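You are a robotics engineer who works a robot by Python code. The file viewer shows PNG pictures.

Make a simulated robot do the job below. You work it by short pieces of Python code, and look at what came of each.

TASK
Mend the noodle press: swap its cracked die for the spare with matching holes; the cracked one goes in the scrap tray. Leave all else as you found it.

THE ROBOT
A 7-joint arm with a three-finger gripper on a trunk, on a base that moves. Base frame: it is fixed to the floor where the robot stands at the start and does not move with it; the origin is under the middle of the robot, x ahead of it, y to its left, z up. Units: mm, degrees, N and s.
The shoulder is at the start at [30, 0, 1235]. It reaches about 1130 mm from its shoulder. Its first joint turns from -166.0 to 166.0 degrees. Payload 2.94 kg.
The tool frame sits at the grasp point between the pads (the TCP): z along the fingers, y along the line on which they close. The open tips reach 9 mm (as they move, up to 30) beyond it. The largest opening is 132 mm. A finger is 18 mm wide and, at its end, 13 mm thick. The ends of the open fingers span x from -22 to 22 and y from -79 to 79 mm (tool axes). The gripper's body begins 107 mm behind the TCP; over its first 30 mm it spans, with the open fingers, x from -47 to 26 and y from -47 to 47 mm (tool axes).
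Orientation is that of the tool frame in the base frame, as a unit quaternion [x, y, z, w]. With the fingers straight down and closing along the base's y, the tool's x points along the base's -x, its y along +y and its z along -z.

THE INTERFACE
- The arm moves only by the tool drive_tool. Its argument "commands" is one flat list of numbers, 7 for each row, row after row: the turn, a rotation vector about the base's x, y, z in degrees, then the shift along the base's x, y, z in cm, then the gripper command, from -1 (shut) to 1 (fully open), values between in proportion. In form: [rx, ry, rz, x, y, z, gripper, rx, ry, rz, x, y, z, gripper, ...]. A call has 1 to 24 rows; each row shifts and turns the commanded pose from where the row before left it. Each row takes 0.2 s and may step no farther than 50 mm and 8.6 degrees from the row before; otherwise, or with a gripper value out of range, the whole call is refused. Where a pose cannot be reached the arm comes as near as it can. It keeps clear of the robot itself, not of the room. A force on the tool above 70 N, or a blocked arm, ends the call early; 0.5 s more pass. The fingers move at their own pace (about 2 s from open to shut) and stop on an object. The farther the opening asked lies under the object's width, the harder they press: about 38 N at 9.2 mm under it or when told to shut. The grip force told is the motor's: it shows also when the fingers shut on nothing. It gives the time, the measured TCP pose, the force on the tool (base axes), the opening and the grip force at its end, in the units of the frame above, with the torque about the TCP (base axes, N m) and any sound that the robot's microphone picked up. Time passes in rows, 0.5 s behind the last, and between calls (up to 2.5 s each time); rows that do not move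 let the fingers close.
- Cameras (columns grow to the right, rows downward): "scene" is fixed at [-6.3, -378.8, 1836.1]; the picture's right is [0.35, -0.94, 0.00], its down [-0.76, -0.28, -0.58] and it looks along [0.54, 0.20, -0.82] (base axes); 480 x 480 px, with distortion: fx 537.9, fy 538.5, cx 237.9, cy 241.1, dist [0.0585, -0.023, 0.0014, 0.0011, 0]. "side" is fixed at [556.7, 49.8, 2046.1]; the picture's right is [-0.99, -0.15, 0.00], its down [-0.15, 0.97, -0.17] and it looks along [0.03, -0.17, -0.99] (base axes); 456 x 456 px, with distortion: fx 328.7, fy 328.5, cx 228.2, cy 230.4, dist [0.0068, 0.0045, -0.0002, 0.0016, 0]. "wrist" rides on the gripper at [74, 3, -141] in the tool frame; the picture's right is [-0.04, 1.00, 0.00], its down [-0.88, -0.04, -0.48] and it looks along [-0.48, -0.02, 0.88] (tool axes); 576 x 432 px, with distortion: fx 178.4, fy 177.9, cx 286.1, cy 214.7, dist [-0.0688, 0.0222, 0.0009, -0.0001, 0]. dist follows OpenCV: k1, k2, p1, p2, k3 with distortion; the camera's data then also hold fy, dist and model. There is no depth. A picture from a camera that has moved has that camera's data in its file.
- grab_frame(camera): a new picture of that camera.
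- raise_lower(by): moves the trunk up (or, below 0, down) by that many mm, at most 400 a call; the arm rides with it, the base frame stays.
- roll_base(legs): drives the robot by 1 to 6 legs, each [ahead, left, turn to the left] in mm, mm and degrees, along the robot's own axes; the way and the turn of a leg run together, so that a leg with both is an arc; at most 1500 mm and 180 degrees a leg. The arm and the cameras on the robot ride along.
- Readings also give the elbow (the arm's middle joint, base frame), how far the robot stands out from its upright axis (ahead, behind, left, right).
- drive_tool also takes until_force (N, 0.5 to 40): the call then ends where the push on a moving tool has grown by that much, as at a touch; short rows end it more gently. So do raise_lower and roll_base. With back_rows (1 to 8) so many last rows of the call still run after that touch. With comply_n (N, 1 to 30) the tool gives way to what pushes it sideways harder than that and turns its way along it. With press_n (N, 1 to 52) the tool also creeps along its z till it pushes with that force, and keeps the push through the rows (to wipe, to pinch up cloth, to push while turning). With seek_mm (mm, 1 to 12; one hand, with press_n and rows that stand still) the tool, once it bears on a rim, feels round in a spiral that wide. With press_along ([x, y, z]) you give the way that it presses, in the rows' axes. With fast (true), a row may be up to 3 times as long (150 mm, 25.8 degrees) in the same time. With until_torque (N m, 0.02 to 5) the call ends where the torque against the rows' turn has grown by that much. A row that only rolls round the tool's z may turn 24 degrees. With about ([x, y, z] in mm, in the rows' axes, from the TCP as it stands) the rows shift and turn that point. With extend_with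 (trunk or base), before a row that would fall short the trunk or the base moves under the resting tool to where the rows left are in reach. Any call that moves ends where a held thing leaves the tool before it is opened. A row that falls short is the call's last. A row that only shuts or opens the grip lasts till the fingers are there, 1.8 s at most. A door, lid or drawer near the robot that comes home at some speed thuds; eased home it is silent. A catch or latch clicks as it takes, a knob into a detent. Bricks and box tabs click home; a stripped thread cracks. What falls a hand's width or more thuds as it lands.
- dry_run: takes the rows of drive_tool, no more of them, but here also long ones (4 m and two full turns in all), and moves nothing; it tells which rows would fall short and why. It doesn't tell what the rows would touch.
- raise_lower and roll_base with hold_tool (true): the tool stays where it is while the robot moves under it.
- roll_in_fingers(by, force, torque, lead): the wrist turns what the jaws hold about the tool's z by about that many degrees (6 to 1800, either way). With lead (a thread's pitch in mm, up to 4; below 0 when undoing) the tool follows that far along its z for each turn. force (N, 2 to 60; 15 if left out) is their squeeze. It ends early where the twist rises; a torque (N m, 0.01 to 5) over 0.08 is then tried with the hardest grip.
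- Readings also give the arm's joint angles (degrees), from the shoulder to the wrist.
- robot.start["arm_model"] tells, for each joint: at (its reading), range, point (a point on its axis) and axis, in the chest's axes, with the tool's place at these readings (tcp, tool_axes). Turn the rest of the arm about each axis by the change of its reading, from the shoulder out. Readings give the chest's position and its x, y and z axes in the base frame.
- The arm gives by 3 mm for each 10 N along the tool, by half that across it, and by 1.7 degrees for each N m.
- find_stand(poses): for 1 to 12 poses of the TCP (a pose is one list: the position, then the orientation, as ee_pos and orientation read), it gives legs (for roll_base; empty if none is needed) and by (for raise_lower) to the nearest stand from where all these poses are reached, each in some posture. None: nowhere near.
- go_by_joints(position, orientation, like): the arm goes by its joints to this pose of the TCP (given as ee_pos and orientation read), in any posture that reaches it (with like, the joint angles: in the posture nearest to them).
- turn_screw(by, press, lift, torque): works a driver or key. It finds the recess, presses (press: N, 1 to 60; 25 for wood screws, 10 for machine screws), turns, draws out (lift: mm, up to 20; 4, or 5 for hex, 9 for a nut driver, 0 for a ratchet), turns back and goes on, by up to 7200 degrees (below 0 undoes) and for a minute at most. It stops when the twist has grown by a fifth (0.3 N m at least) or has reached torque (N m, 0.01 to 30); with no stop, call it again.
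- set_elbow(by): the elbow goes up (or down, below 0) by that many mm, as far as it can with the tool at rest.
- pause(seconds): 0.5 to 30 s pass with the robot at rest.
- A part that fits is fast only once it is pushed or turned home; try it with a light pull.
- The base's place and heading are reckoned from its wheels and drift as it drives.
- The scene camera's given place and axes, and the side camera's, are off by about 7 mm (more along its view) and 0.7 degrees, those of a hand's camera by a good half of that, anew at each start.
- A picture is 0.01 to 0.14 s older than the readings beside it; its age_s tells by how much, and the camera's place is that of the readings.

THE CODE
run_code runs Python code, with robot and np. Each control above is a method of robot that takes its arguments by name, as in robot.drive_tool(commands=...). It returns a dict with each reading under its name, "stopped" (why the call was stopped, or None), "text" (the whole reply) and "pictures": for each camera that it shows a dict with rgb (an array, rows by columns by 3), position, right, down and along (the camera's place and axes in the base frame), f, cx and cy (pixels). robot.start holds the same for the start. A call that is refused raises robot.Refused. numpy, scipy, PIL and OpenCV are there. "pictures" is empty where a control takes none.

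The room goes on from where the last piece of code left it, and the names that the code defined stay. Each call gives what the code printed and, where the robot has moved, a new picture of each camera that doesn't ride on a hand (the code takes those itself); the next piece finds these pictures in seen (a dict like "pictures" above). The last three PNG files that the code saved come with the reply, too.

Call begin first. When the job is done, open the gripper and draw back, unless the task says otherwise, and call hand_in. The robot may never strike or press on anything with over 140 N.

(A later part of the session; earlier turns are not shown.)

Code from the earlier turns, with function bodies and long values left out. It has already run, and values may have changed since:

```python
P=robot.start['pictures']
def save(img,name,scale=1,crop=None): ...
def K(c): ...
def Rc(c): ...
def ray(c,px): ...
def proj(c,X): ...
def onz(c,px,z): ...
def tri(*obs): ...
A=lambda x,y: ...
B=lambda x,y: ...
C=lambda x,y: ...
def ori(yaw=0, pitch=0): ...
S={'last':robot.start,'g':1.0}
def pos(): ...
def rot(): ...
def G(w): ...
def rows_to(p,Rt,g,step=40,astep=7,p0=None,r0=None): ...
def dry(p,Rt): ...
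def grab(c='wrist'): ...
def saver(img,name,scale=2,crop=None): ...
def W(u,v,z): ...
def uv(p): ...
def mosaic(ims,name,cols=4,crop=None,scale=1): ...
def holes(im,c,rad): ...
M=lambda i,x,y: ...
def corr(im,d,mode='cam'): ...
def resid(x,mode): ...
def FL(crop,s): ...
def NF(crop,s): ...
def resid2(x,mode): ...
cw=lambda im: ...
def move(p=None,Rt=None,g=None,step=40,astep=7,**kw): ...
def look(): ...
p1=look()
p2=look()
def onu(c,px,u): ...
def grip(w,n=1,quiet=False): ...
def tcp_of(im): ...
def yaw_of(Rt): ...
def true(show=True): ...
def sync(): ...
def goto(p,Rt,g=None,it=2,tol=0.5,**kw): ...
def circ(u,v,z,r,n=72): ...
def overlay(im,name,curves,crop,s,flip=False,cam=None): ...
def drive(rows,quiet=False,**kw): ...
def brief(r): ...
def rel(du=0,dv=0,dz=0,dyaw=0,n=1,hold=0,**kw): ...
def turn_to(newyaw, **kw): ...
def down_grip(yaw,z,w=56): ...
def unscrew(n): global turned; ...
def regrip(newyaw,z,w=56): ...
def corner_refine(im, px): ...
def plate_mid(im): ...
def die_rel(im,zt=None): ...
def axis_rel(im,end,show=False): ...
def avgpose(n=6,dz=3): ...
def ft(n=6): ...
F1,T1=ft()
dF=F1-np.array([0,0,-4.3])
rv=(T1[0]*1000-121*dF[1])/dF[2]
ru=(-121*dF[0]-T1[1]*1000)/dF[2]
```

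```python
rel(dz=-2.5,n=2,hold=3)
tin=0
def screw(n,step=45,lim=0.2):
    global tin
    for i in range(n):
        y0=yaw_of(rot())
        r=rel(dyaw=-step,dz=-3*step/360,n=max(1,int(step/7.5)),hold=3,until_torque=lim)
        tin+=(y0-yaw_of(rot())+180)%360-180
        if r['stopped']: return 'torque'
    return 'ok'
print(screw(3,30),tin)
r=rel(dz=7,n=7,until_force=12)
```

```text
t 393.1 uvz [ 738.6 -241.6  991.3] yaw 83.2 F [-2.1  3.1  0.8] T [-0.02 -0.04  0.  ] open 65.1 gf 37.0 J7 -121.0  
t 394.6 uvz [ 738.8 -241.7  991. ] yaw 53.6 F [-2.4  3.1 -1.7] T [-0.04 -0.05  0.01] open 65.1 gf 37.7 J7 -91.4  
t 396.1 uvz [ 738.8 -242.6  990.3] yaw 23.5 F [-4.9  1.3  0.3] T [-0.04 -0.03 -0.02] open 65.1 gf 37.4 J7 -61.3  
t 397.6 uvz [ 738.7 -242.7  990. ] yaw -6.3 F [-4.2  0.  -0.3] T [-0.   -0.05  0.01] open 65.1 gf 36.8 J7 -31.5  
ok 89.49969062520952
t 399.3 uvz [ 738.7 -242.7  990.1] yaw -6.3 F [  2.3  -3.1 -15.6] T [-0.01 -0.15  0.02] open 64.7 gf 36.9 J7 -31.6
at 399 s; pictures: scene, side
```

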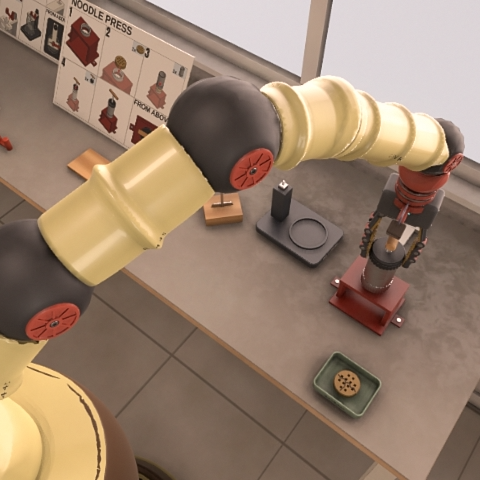

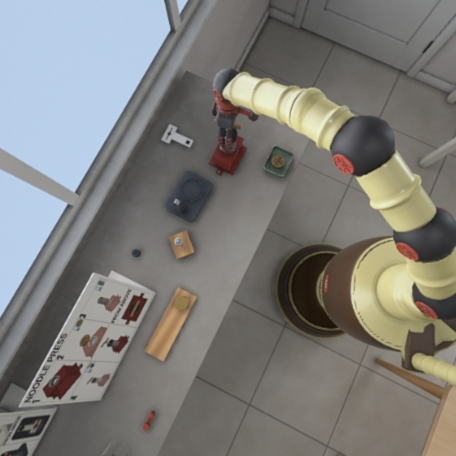

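```python
rel(dz=-6.5,du=-0.6,n=3,hold=3)
print(screw(4,45),tin); p,q,t=true()
```

```text
t 400.6 uvz [ 738.7 -242.7  990.1] yaw -6.3 F [ 2.2  0.2 -4.5] T [0.   0.05 0.02] open 65.2 gf 36.9 J7 -31.7  
t 402.5 uvz [ 737.8 -242.5  990. ] yaw -51.7 F [-1.6 -1.9  2.3] T [-0.03 -0.02  0.  ] open 65.2 gf 37.3 J7 13.8  
t 404.4 uvz [ 737.5 -242.4  989.7] yaw -96.5 F [-2.9 -2.4  2.8] T [-0.03 -0.07  0.04] open 65.2 gf 37.3 J7 58.9  
t 406.3 uvz [ 736.9 -242.5  987.8] yaw -141.7 F [-5.7  0.9  3.4] T [-0.01 -0.09  0.04] open 65.2 gf 37.5 J7 104.2  
t 408.2 uvz [ 737.  -242.1  987.4] yaw 173.7 F [-4.5  0.1  3.2] T [-0.29 -0.15  0.04] open 65.2 gf 36.9 J7 148.9  
ok 269.4998808287245
  true uvz [ 737.38 -242.59  989.19] yaw 173.67 z [-0.0061, -0.0035, -1.0]
at 408 s; pictures: scene, side
```

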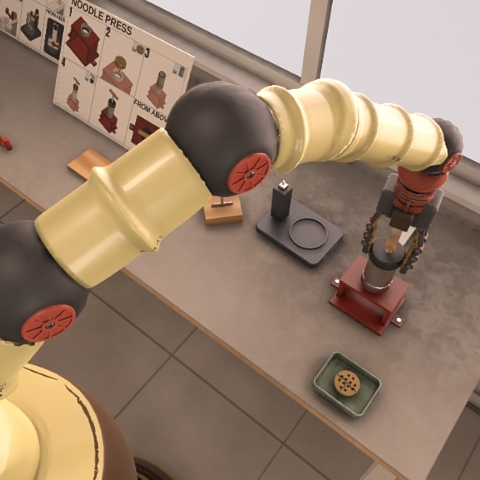

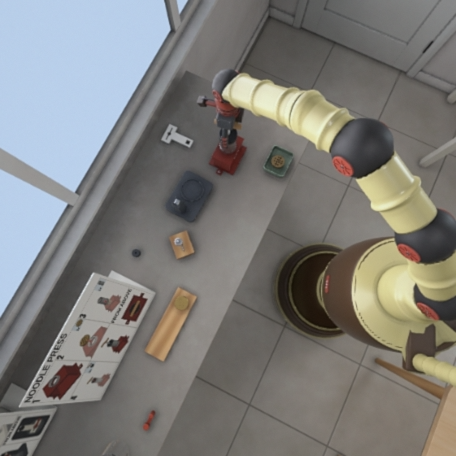

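```python
AX=np.array([737.7,-241.5])
regrip(-6.3,988,54)
print(screw(4,45),tin); p,q,t=true()
```

```text
t 418.0 uvz [ 738.4 -244.3  987. ] yaw -6.3 F [0.2 0.3 0.1] T [0.01 0.01 0.  ] open 92.0 gf 0.1 J7 -31.6  
  true uvz [ 737.25 -242.18  987.27] yaw -6.29 z [-0.0008, 0.0029, -1.0]
t 421.1 uvz [ 737.5 -243.3  988.3] yaw -6.3 F [-0.8  2.5  0.6] T [0.08 0.02 0.  ] open 64.7 gf 37.5 J7 -31.6  
  true uvz [ 736.64 -240.6   988.56] yaw -6.24 z [0.0008, -0.0002, -1.0]
t 423.0 uvz [ 737.4 -243.   987.9] yaw -51.1 F [-0.9  6.3  3.1] T [-0.08 -0.06  0.04] open 64.7 gf 38.0 J7 13.1  
t 424.9 uvz [ 737.7 -242.6  986.9] yaw -96.2 F [-0.1  6.6  2.9] T [0.18 0.13 0.04] open 64.7 gf 37.5 J7 58.4  
t 426.8 uvz [ 738.  -242.6  986.6] yaw -141.2 F [-2.1  9.6  2.9] T [ 0.09 -0.29  0.01] open 64.7 gf 37.9 J7 103.2  
t 428.7 uvz [ 737.3 -241.4  987.4] yaw 174.0 F [-0.1  8.6  2.8] T [ 0.09 -0.21  0.05] open 64.7 gf 37.9 J7 148.1  
ok 449.1503364360996
  true uvz [ 738.02 -240.77  986.59] yaw 173.90 z [0.001, 0.0027, -1.0]
at 429 s; pictures: scene, side
```

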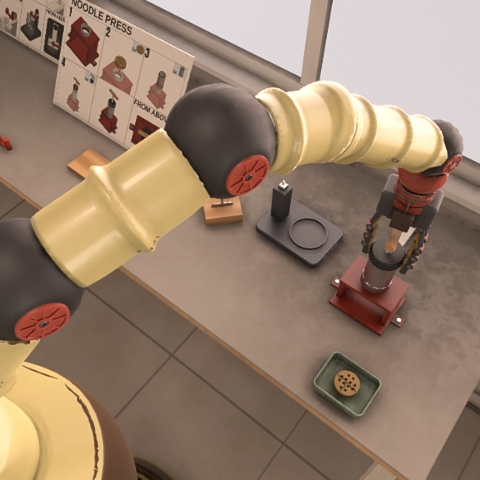

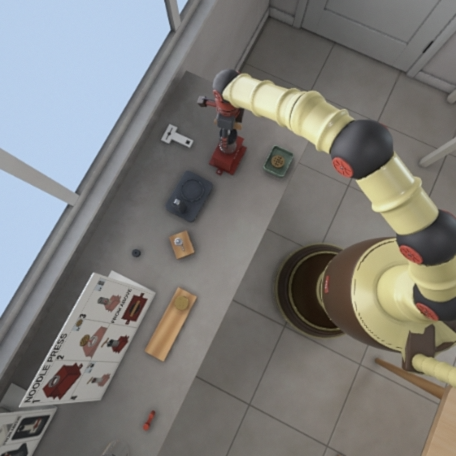

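```python
def screw(n,step=45,lim=0.2):
    global tin
    for i in range(n):
        y0=yaw_of(rot()); F=uv(S['last'].get('mean force',S['last']['contact_force']))
        r=rel(dyaw=-step,du=np.clip(F[0]*0.1,-1,1),dv=np.clip(F[1]*0.1,-1,1),dz=-3*step/360+np.clip(F[2]*0.1,-.5,.5),n=max(1,int(step/7.5)),hold=3,until_torque=lim)
        tin+=(y0-yaw_of(rot())+180)%360-180
        if r['stopped']: return 'torque'
    return 'ok'
AX=np.array([737.7,-241.2])
regrip(-6.1,986.5,54)
print(screw(4,45),tin); p,q,t=true()
```

```text
t 438.7 uvz [ 738.6 -242.4  986.1] yaw -6.1 F [ 0.3  0.3 -0.4] T [ 0.04 -0.02  0.03] open 92.1 gf 0.1 J7 -31.8  
  true uvz [ 739.06 -241.65  987.22] yaw -5.96 z [0.0002, 0.0004, -1.0]
t 441.9 uvz [ 738.2 -242.5  985.6] yaw -6.5 F [-0.4  1.   0.2] T [ 0.03  0.02 -0.02] open 64.7 gf 37.8 J7 -31.4  
  true uvz [ 738.09 -241.38  986.32] yaw -6.50 z [-0.0015, 0.0024, -1.0]
t 443.8 uvz [ 736.1 -242.3  985.2] yaw -51.3 F [ 1.4 -1.3  0.2] T [-0.02 -0.05 -0.03] open 64.7 gf 38.3 J7 13.4  
t 445.7 uvz [ 735.9 -242.1  984.8] yaw -96.3 F [ 3.5 -3.9 -0.2] T [ 0.11 -0.25  0.03] open 64.7 gf 38.2 J7 58.4  
t 447.6 uvz [ 736.5 -242.4  982.9] yaw -141.5 F [ 1.9 -1.3  2.5] T [-0.03 -0.02  0.02] open 64.7 gf 37.4 J7 103.7  
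t 449.5 uvz [ 736.8 -242.2  982.5] yaw 173.7 F [ 1.8 -1.2  2.4] T [-0.01 -0.    0.  ] open 64.7 gf 38.0 J7 148.9  
ok 628.9212241582525
  true uvz [ 737.46 -242.96  984.65] yaw 173.58 z [0.0029, -0.0049, -1.0]
at 450 s; pictures: scene, side
```

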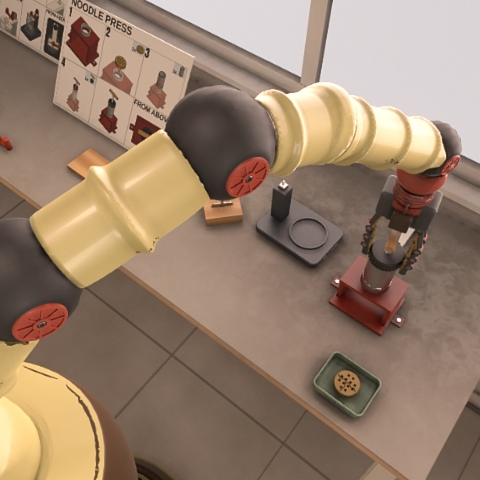

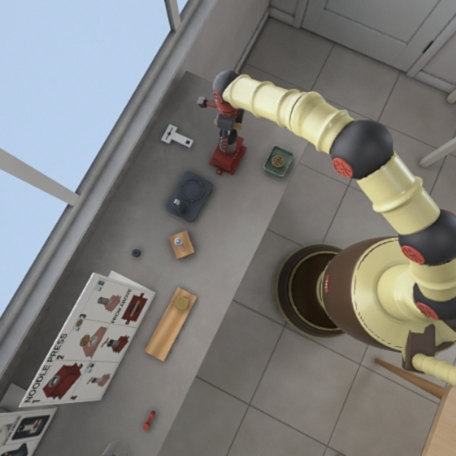

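```python
regrip(-6.3,985,54)
print(screw(2,27),tin)
for i in range(8):
    res=screw(1,6,0.3)
    if res!='ok' or S['last']['ft_torque'][2]>0.36: break
print(tin); p,q,t=true()
```

```text
t 458.9 uvz [ 735.9 -244.3  984.6] yaw -6.4 F [ 0.1 -0.6 -0.1] T [0.02 0.01 0.02] open 91.9 gf 0.1 J7 -31.9  
  true uvz [ 736.13 -243.1   984.98] yaw -6.46 z [0.0, 0.0067, -1.0]
t 461.7 uvz [ 734.8 -243.2  984.7] yaw -6.4 F [-0.8  1.9  0.8] T [0.12 0.07 0.04] open 65.0 gf 38.0 J7 -31.9  
  true uvz [ 735.45 -241.67  985.6 ] yaw -6.34 z [0.0032, 0.0057, -1.0]
t 463.0 uvz [ 735.4 -242.7  983.5] yaw -33.1 F [-1.9  5.6  1. ] T [-0.03 -0.07  0.04] open 65.0 gf 38.3 J7 -5.0  
t 464.3 uvz [ 736.1 -242.1  985.4] yaw -59.8 F [-0.6  6.5  0.6] T [-0.08 -0.07  0.06] open 65.0 gf 38.1 J7 21.7  
ok 682.3438480343098
t 465.2 uvz [ 736.2 -241.8  985.3] yaw -65.9 F [1.2 4.9 0.5] T [-0.03 -0.04  0.02] open 65.0 gf 37.8 J7 27.9  
t 466.1 uvz [ 736.2 -241.7  985.3] yaw -71.8 F [ 1.2  3.9 -0. ] T [ 0.01 -0.07  0.06] open 65.0 gf 37.8 J7 33.7  
t 467.0 uvz [ 736.4 -241.7  985.2] yaw -78.0 F [1.2 3.2 0.3] T [-0.02 -0.03  0.09] open 65.0 gf 37.5 J7 40.1  
t 467.9 uvz [ 736.4 -240.4  983.5] yaw -83.6 F [-0.2  3.2 -0. ] T [ 0.01 -0.06  0.22] open 65.0 gf 38.5 J7 45.7  
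t 468.8 uvz [ 736.5 -240.3  983.4] yaw -89.8 F [ 1.7  0.6 -0.1] T [ 0.   -0.07  0.28] open 65.0 gf 37.6 J7 51.9  
t 469.7 uvz [ 736.7 -240.2  983.4] yaw -95.5 F [ 2.6 -0.5 -0.1] T [ 0.14 -0.27  0.36] open 65.0 gf 37.4 J7 57.8  
t 470.6 uvz [ 736.1 -239.6  984.9] yaw -98.9 F [2.1 1.  0.7] T [-0.12  0.14 -0.17] open 65.0 gf 37.9 J7 61.5 STOP stopped in row 3: the torque grew by the amount asked; the commanded pose is now the measu 
721.4203013679686
  true uvz [ 738.01 -239.18  984.72] yaw -98.84 z [-0.0006, -0.0031, -1.0]
at 471 s; pictures: scene, side
```

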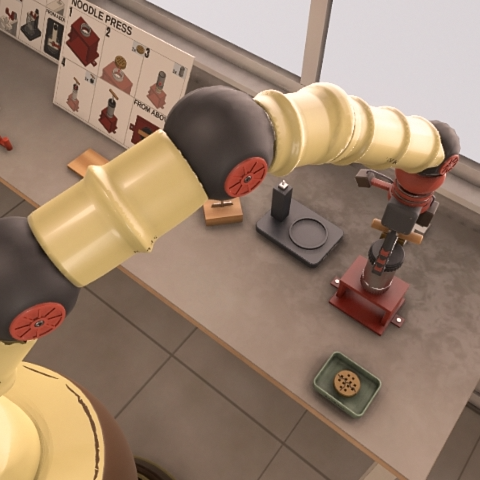

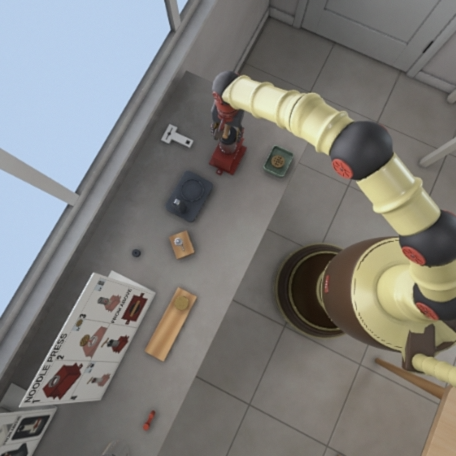

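```python
rel(dyaw=-1.2,n=2,hold=3); ft(2)
grip(92,3)
move(W(*AX,1110),step=25,quiet=True)
r=move(W(620,-241,1120),quiet=True); turn_to(-18,quiet=True)
r=move(W(620,-241,1080),ori(-18,40),quiet=True,g=1.0)
r=move(W(660,-241,990),ori(-18,55),quiet=True)
f_1=look()
r=move(W(715,-241,935),ori(-18,55),step=20)
f_2=look()
save(np.hstack([i['rgb'][80:300,210:370][::-1,::-1] for i in(p2,f_2)]),'a.png',4.5)
save(np.hstack([i['rgb'][80:300,210:370][::-1,::-1] for i in(p1,f_1)]),'b.png',4.5)
```

```text
t 471.6 uvz [ 736.2 -239.5  984.9] yaw -99.2 F [-2.8  0.9  2.6] T [-0.19  0.17  0.33] open 65.0 gf 38.2 J7 61.9  
F [-3.57  0.45  3.23] T [-0.18  0.18  0.34] pos [ 736.15 -239.54  984.9 ]
t 475.2 uvz [ 735.6 -239.4  984.8] yaw -99.2 F [-0.1  0.3  0.3] T [-0.02  0.02  0.03] open 92.1 gf 0.1 J7 61.9  
t 486.6 uvz [ 713.9 -241.   934.7] yaw -17.4 F [-0.2 -0.3 -0.7] T [ 0.01 -0.04 -0.02] open 132.0 gf 0.0 J7 -142.3
at 487 s; pictures: scene, side, a.png, b.png
```

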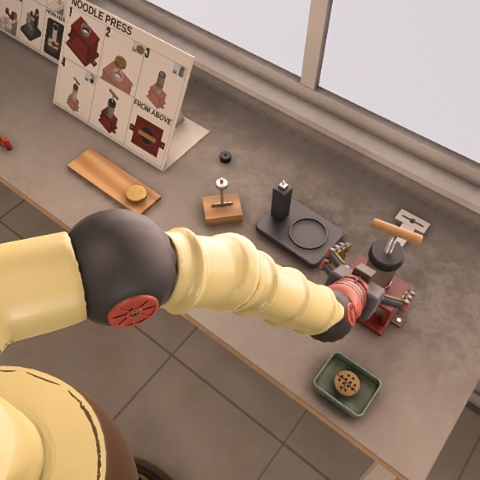

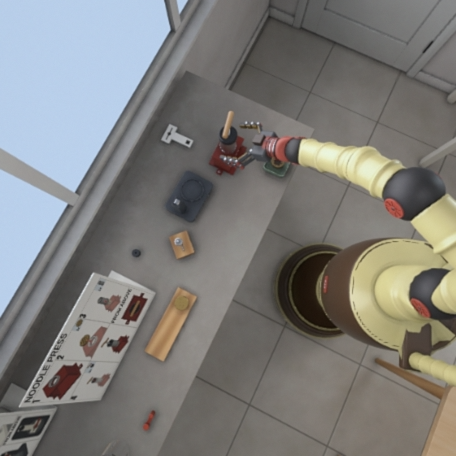

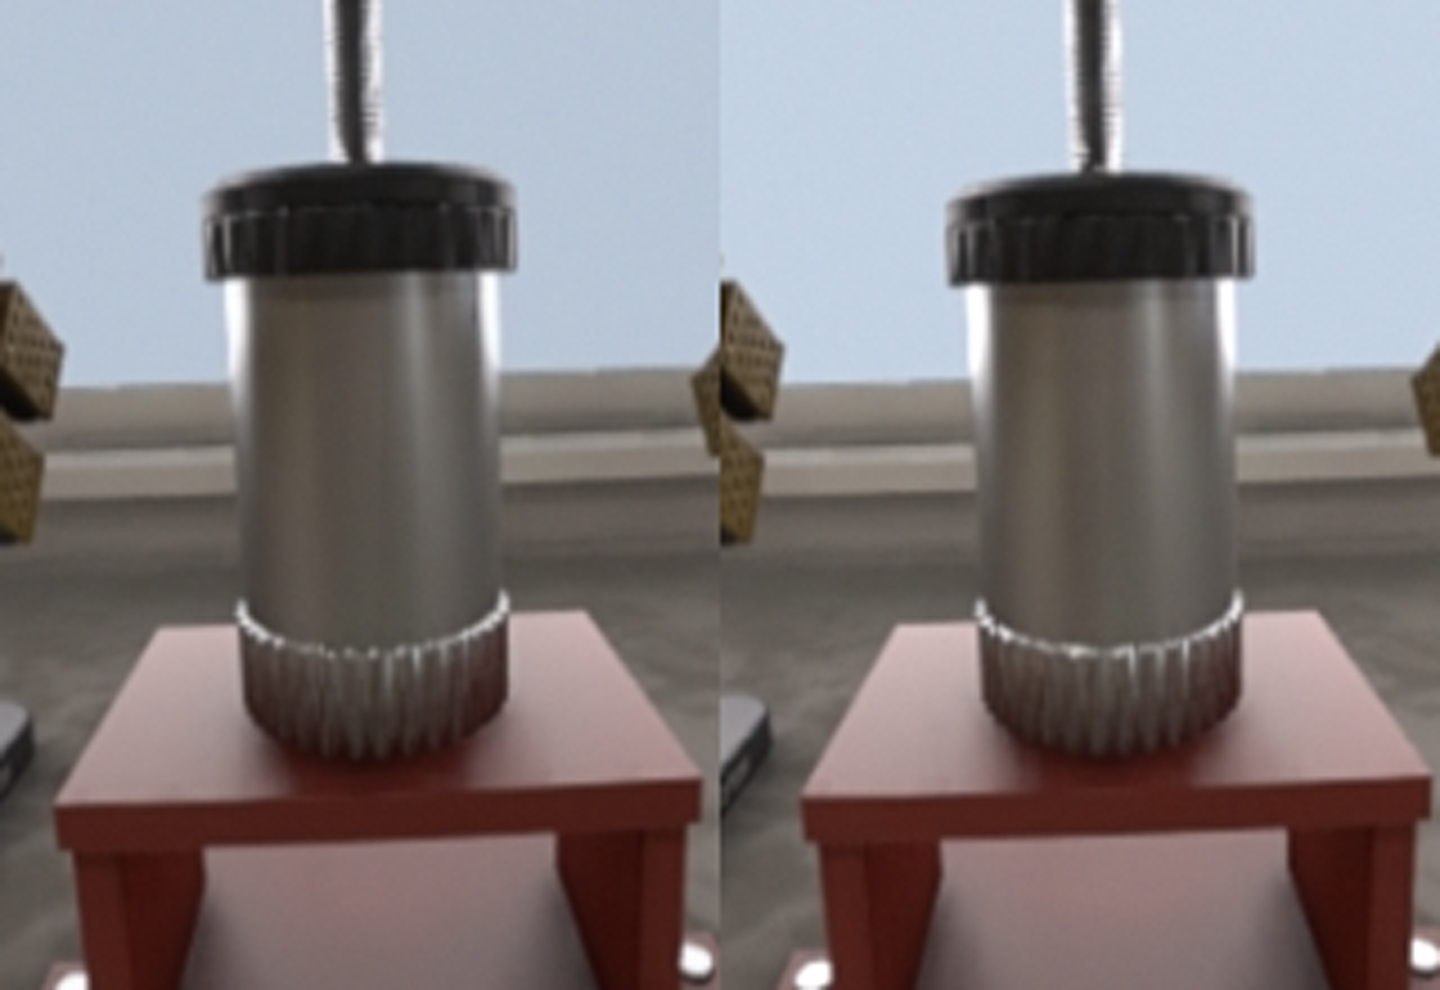

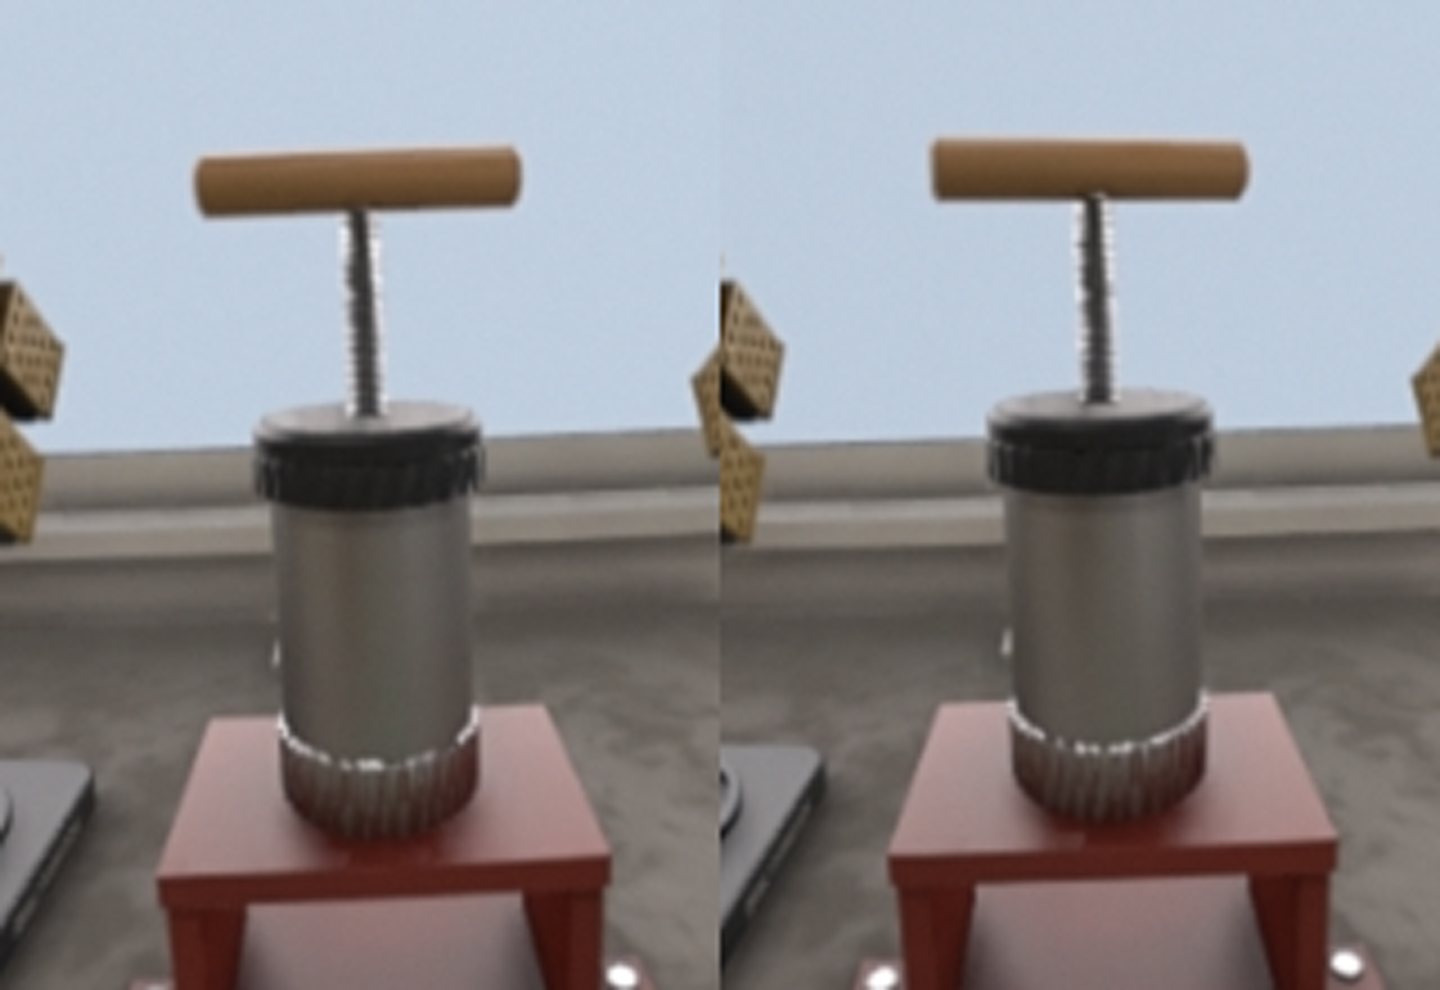

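```python
r=move(W(620,-241,1000),ori(-18,50),step=25,quiet=True)
r=move(W(520,-305,960),ori(-18,35),step=25,quiet=True)
r=move(W(500,-305,880),ori(-18,35),step=20)
t=look(); saver(t,'a.png',6,(200,80,380,240))
r=move(W(480,-305,1100),ori(-18,10),step=30,quiet=True)
r=move([300,-480,1200],ori(-18,0),step=35,quiet=True)
r=move([110,-505,1100],ori(0,0),step=35)
im=grab('scene'); im2=grab('side')
save(np.hstack([P['scene']['rgb'][:430],im['rgb'][:430]]),'b.png',1.6)
save(np.hstack([P['side']['rgb'][60:,:330],im2['rgb'][60:,:330]]),'c.png',2)
```

```text
t 492.9 uvz [ 497.8 -304.2  880.1] yaw -17.5 F [-0.6  0.6 -1. ] T [0.02 0.01 0.02] open 132.0 gf 0.1 J7 -131.8  
t 500.1 uvz [ 261.3 -448.8 1096. ] yaw 0.3 F [-0.  -0.9 -1.2] T [0.   0.03 0.01] open 132.0 gf 0.0 J7 -81.5
at 500 s; pictures: scene, side, a.png, b.png, c.png
```

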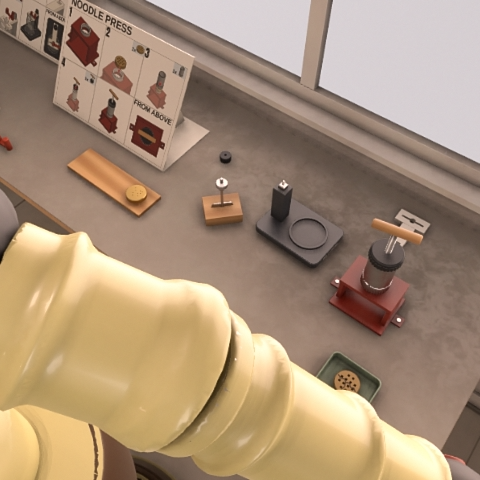

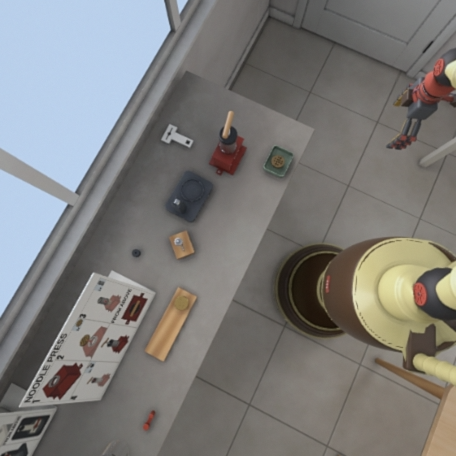

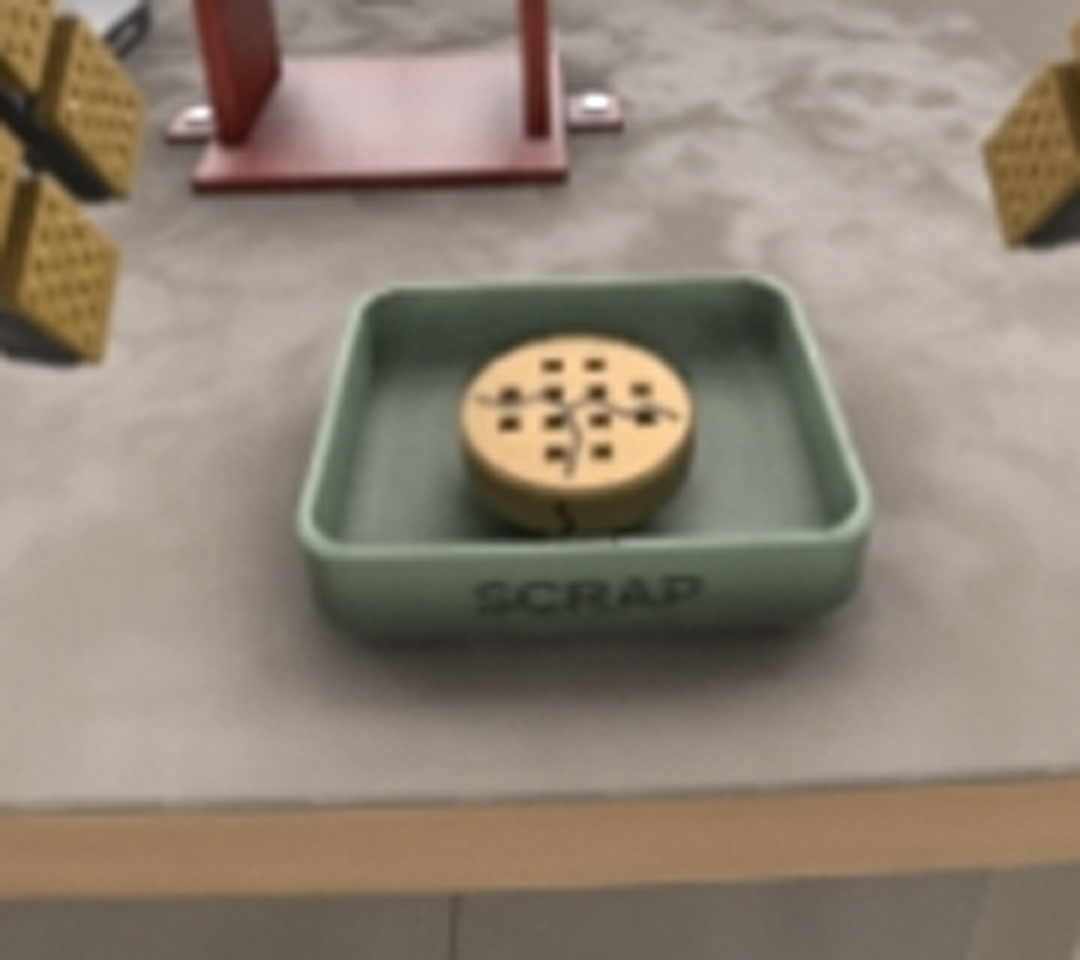

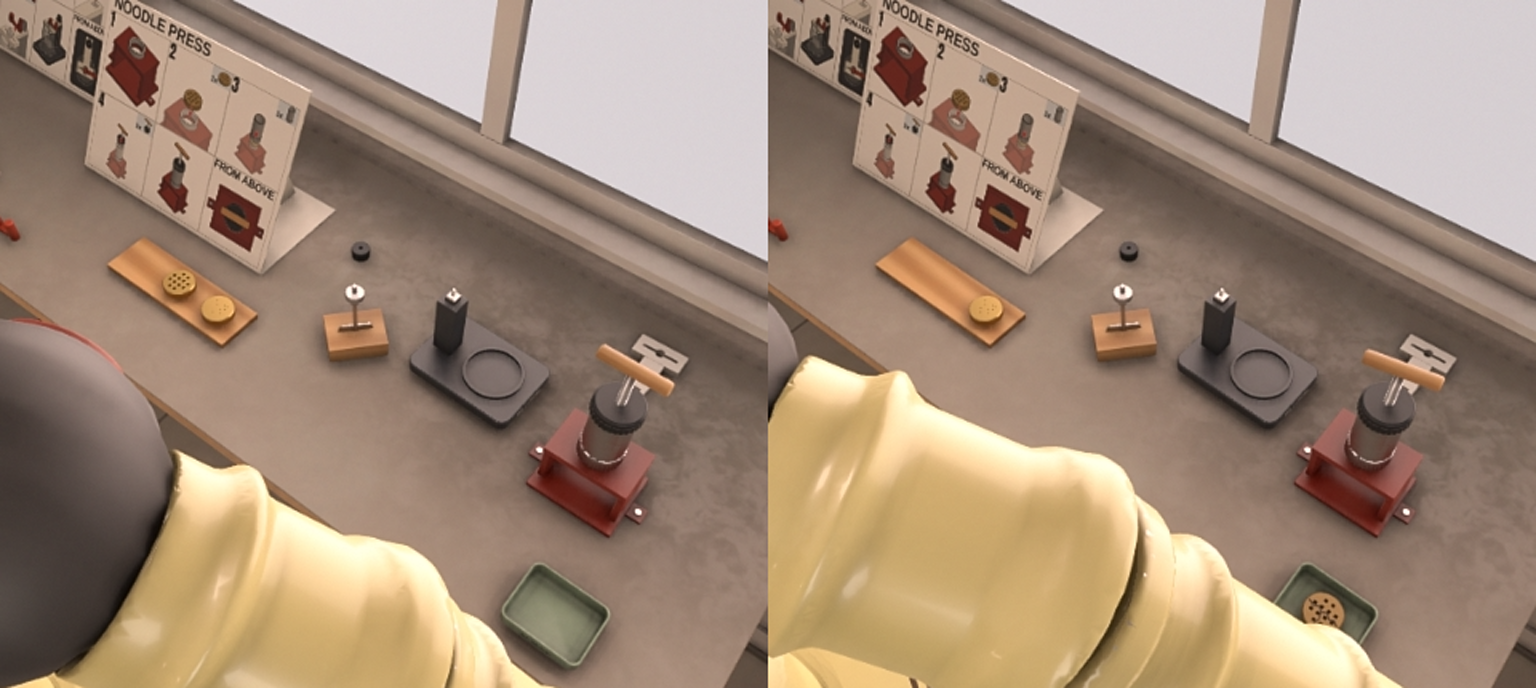

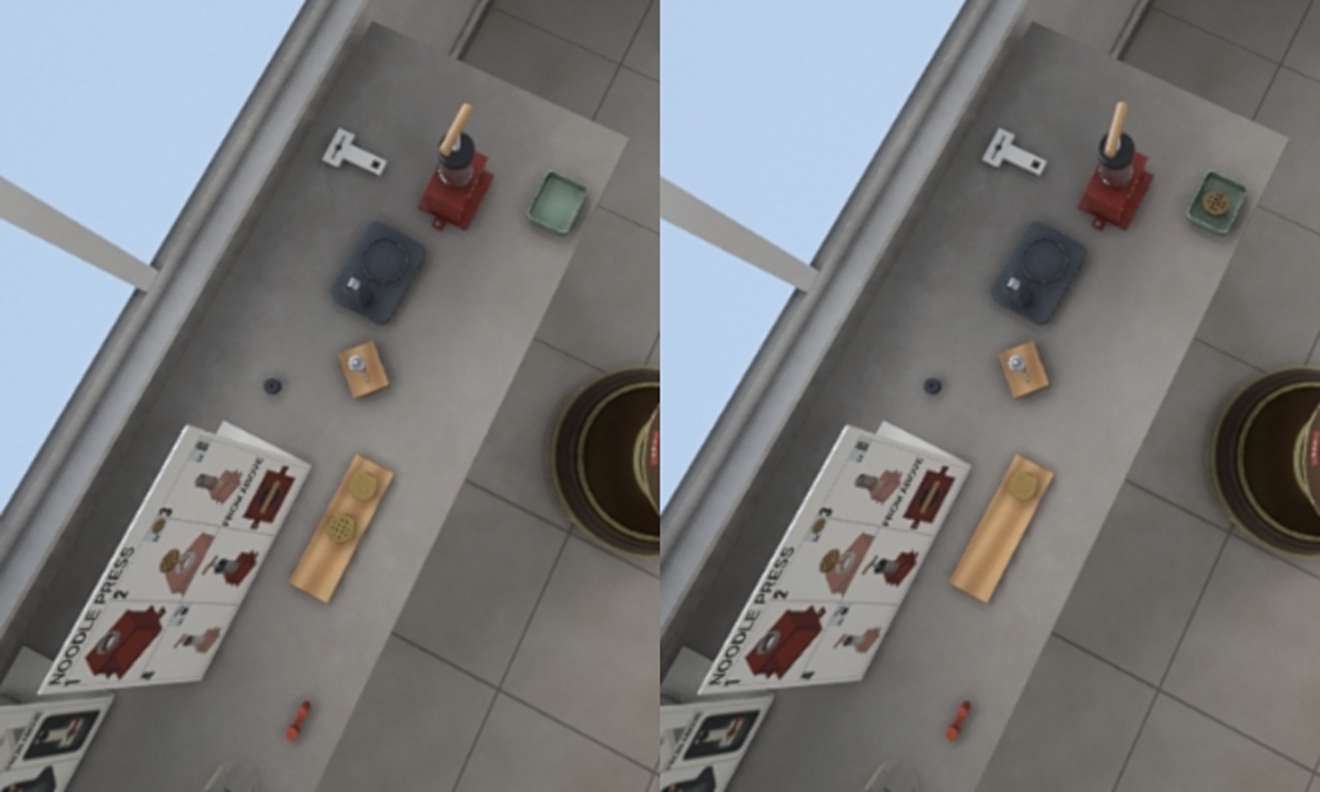

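Request:
hand_in()

```text
Handed in.
```

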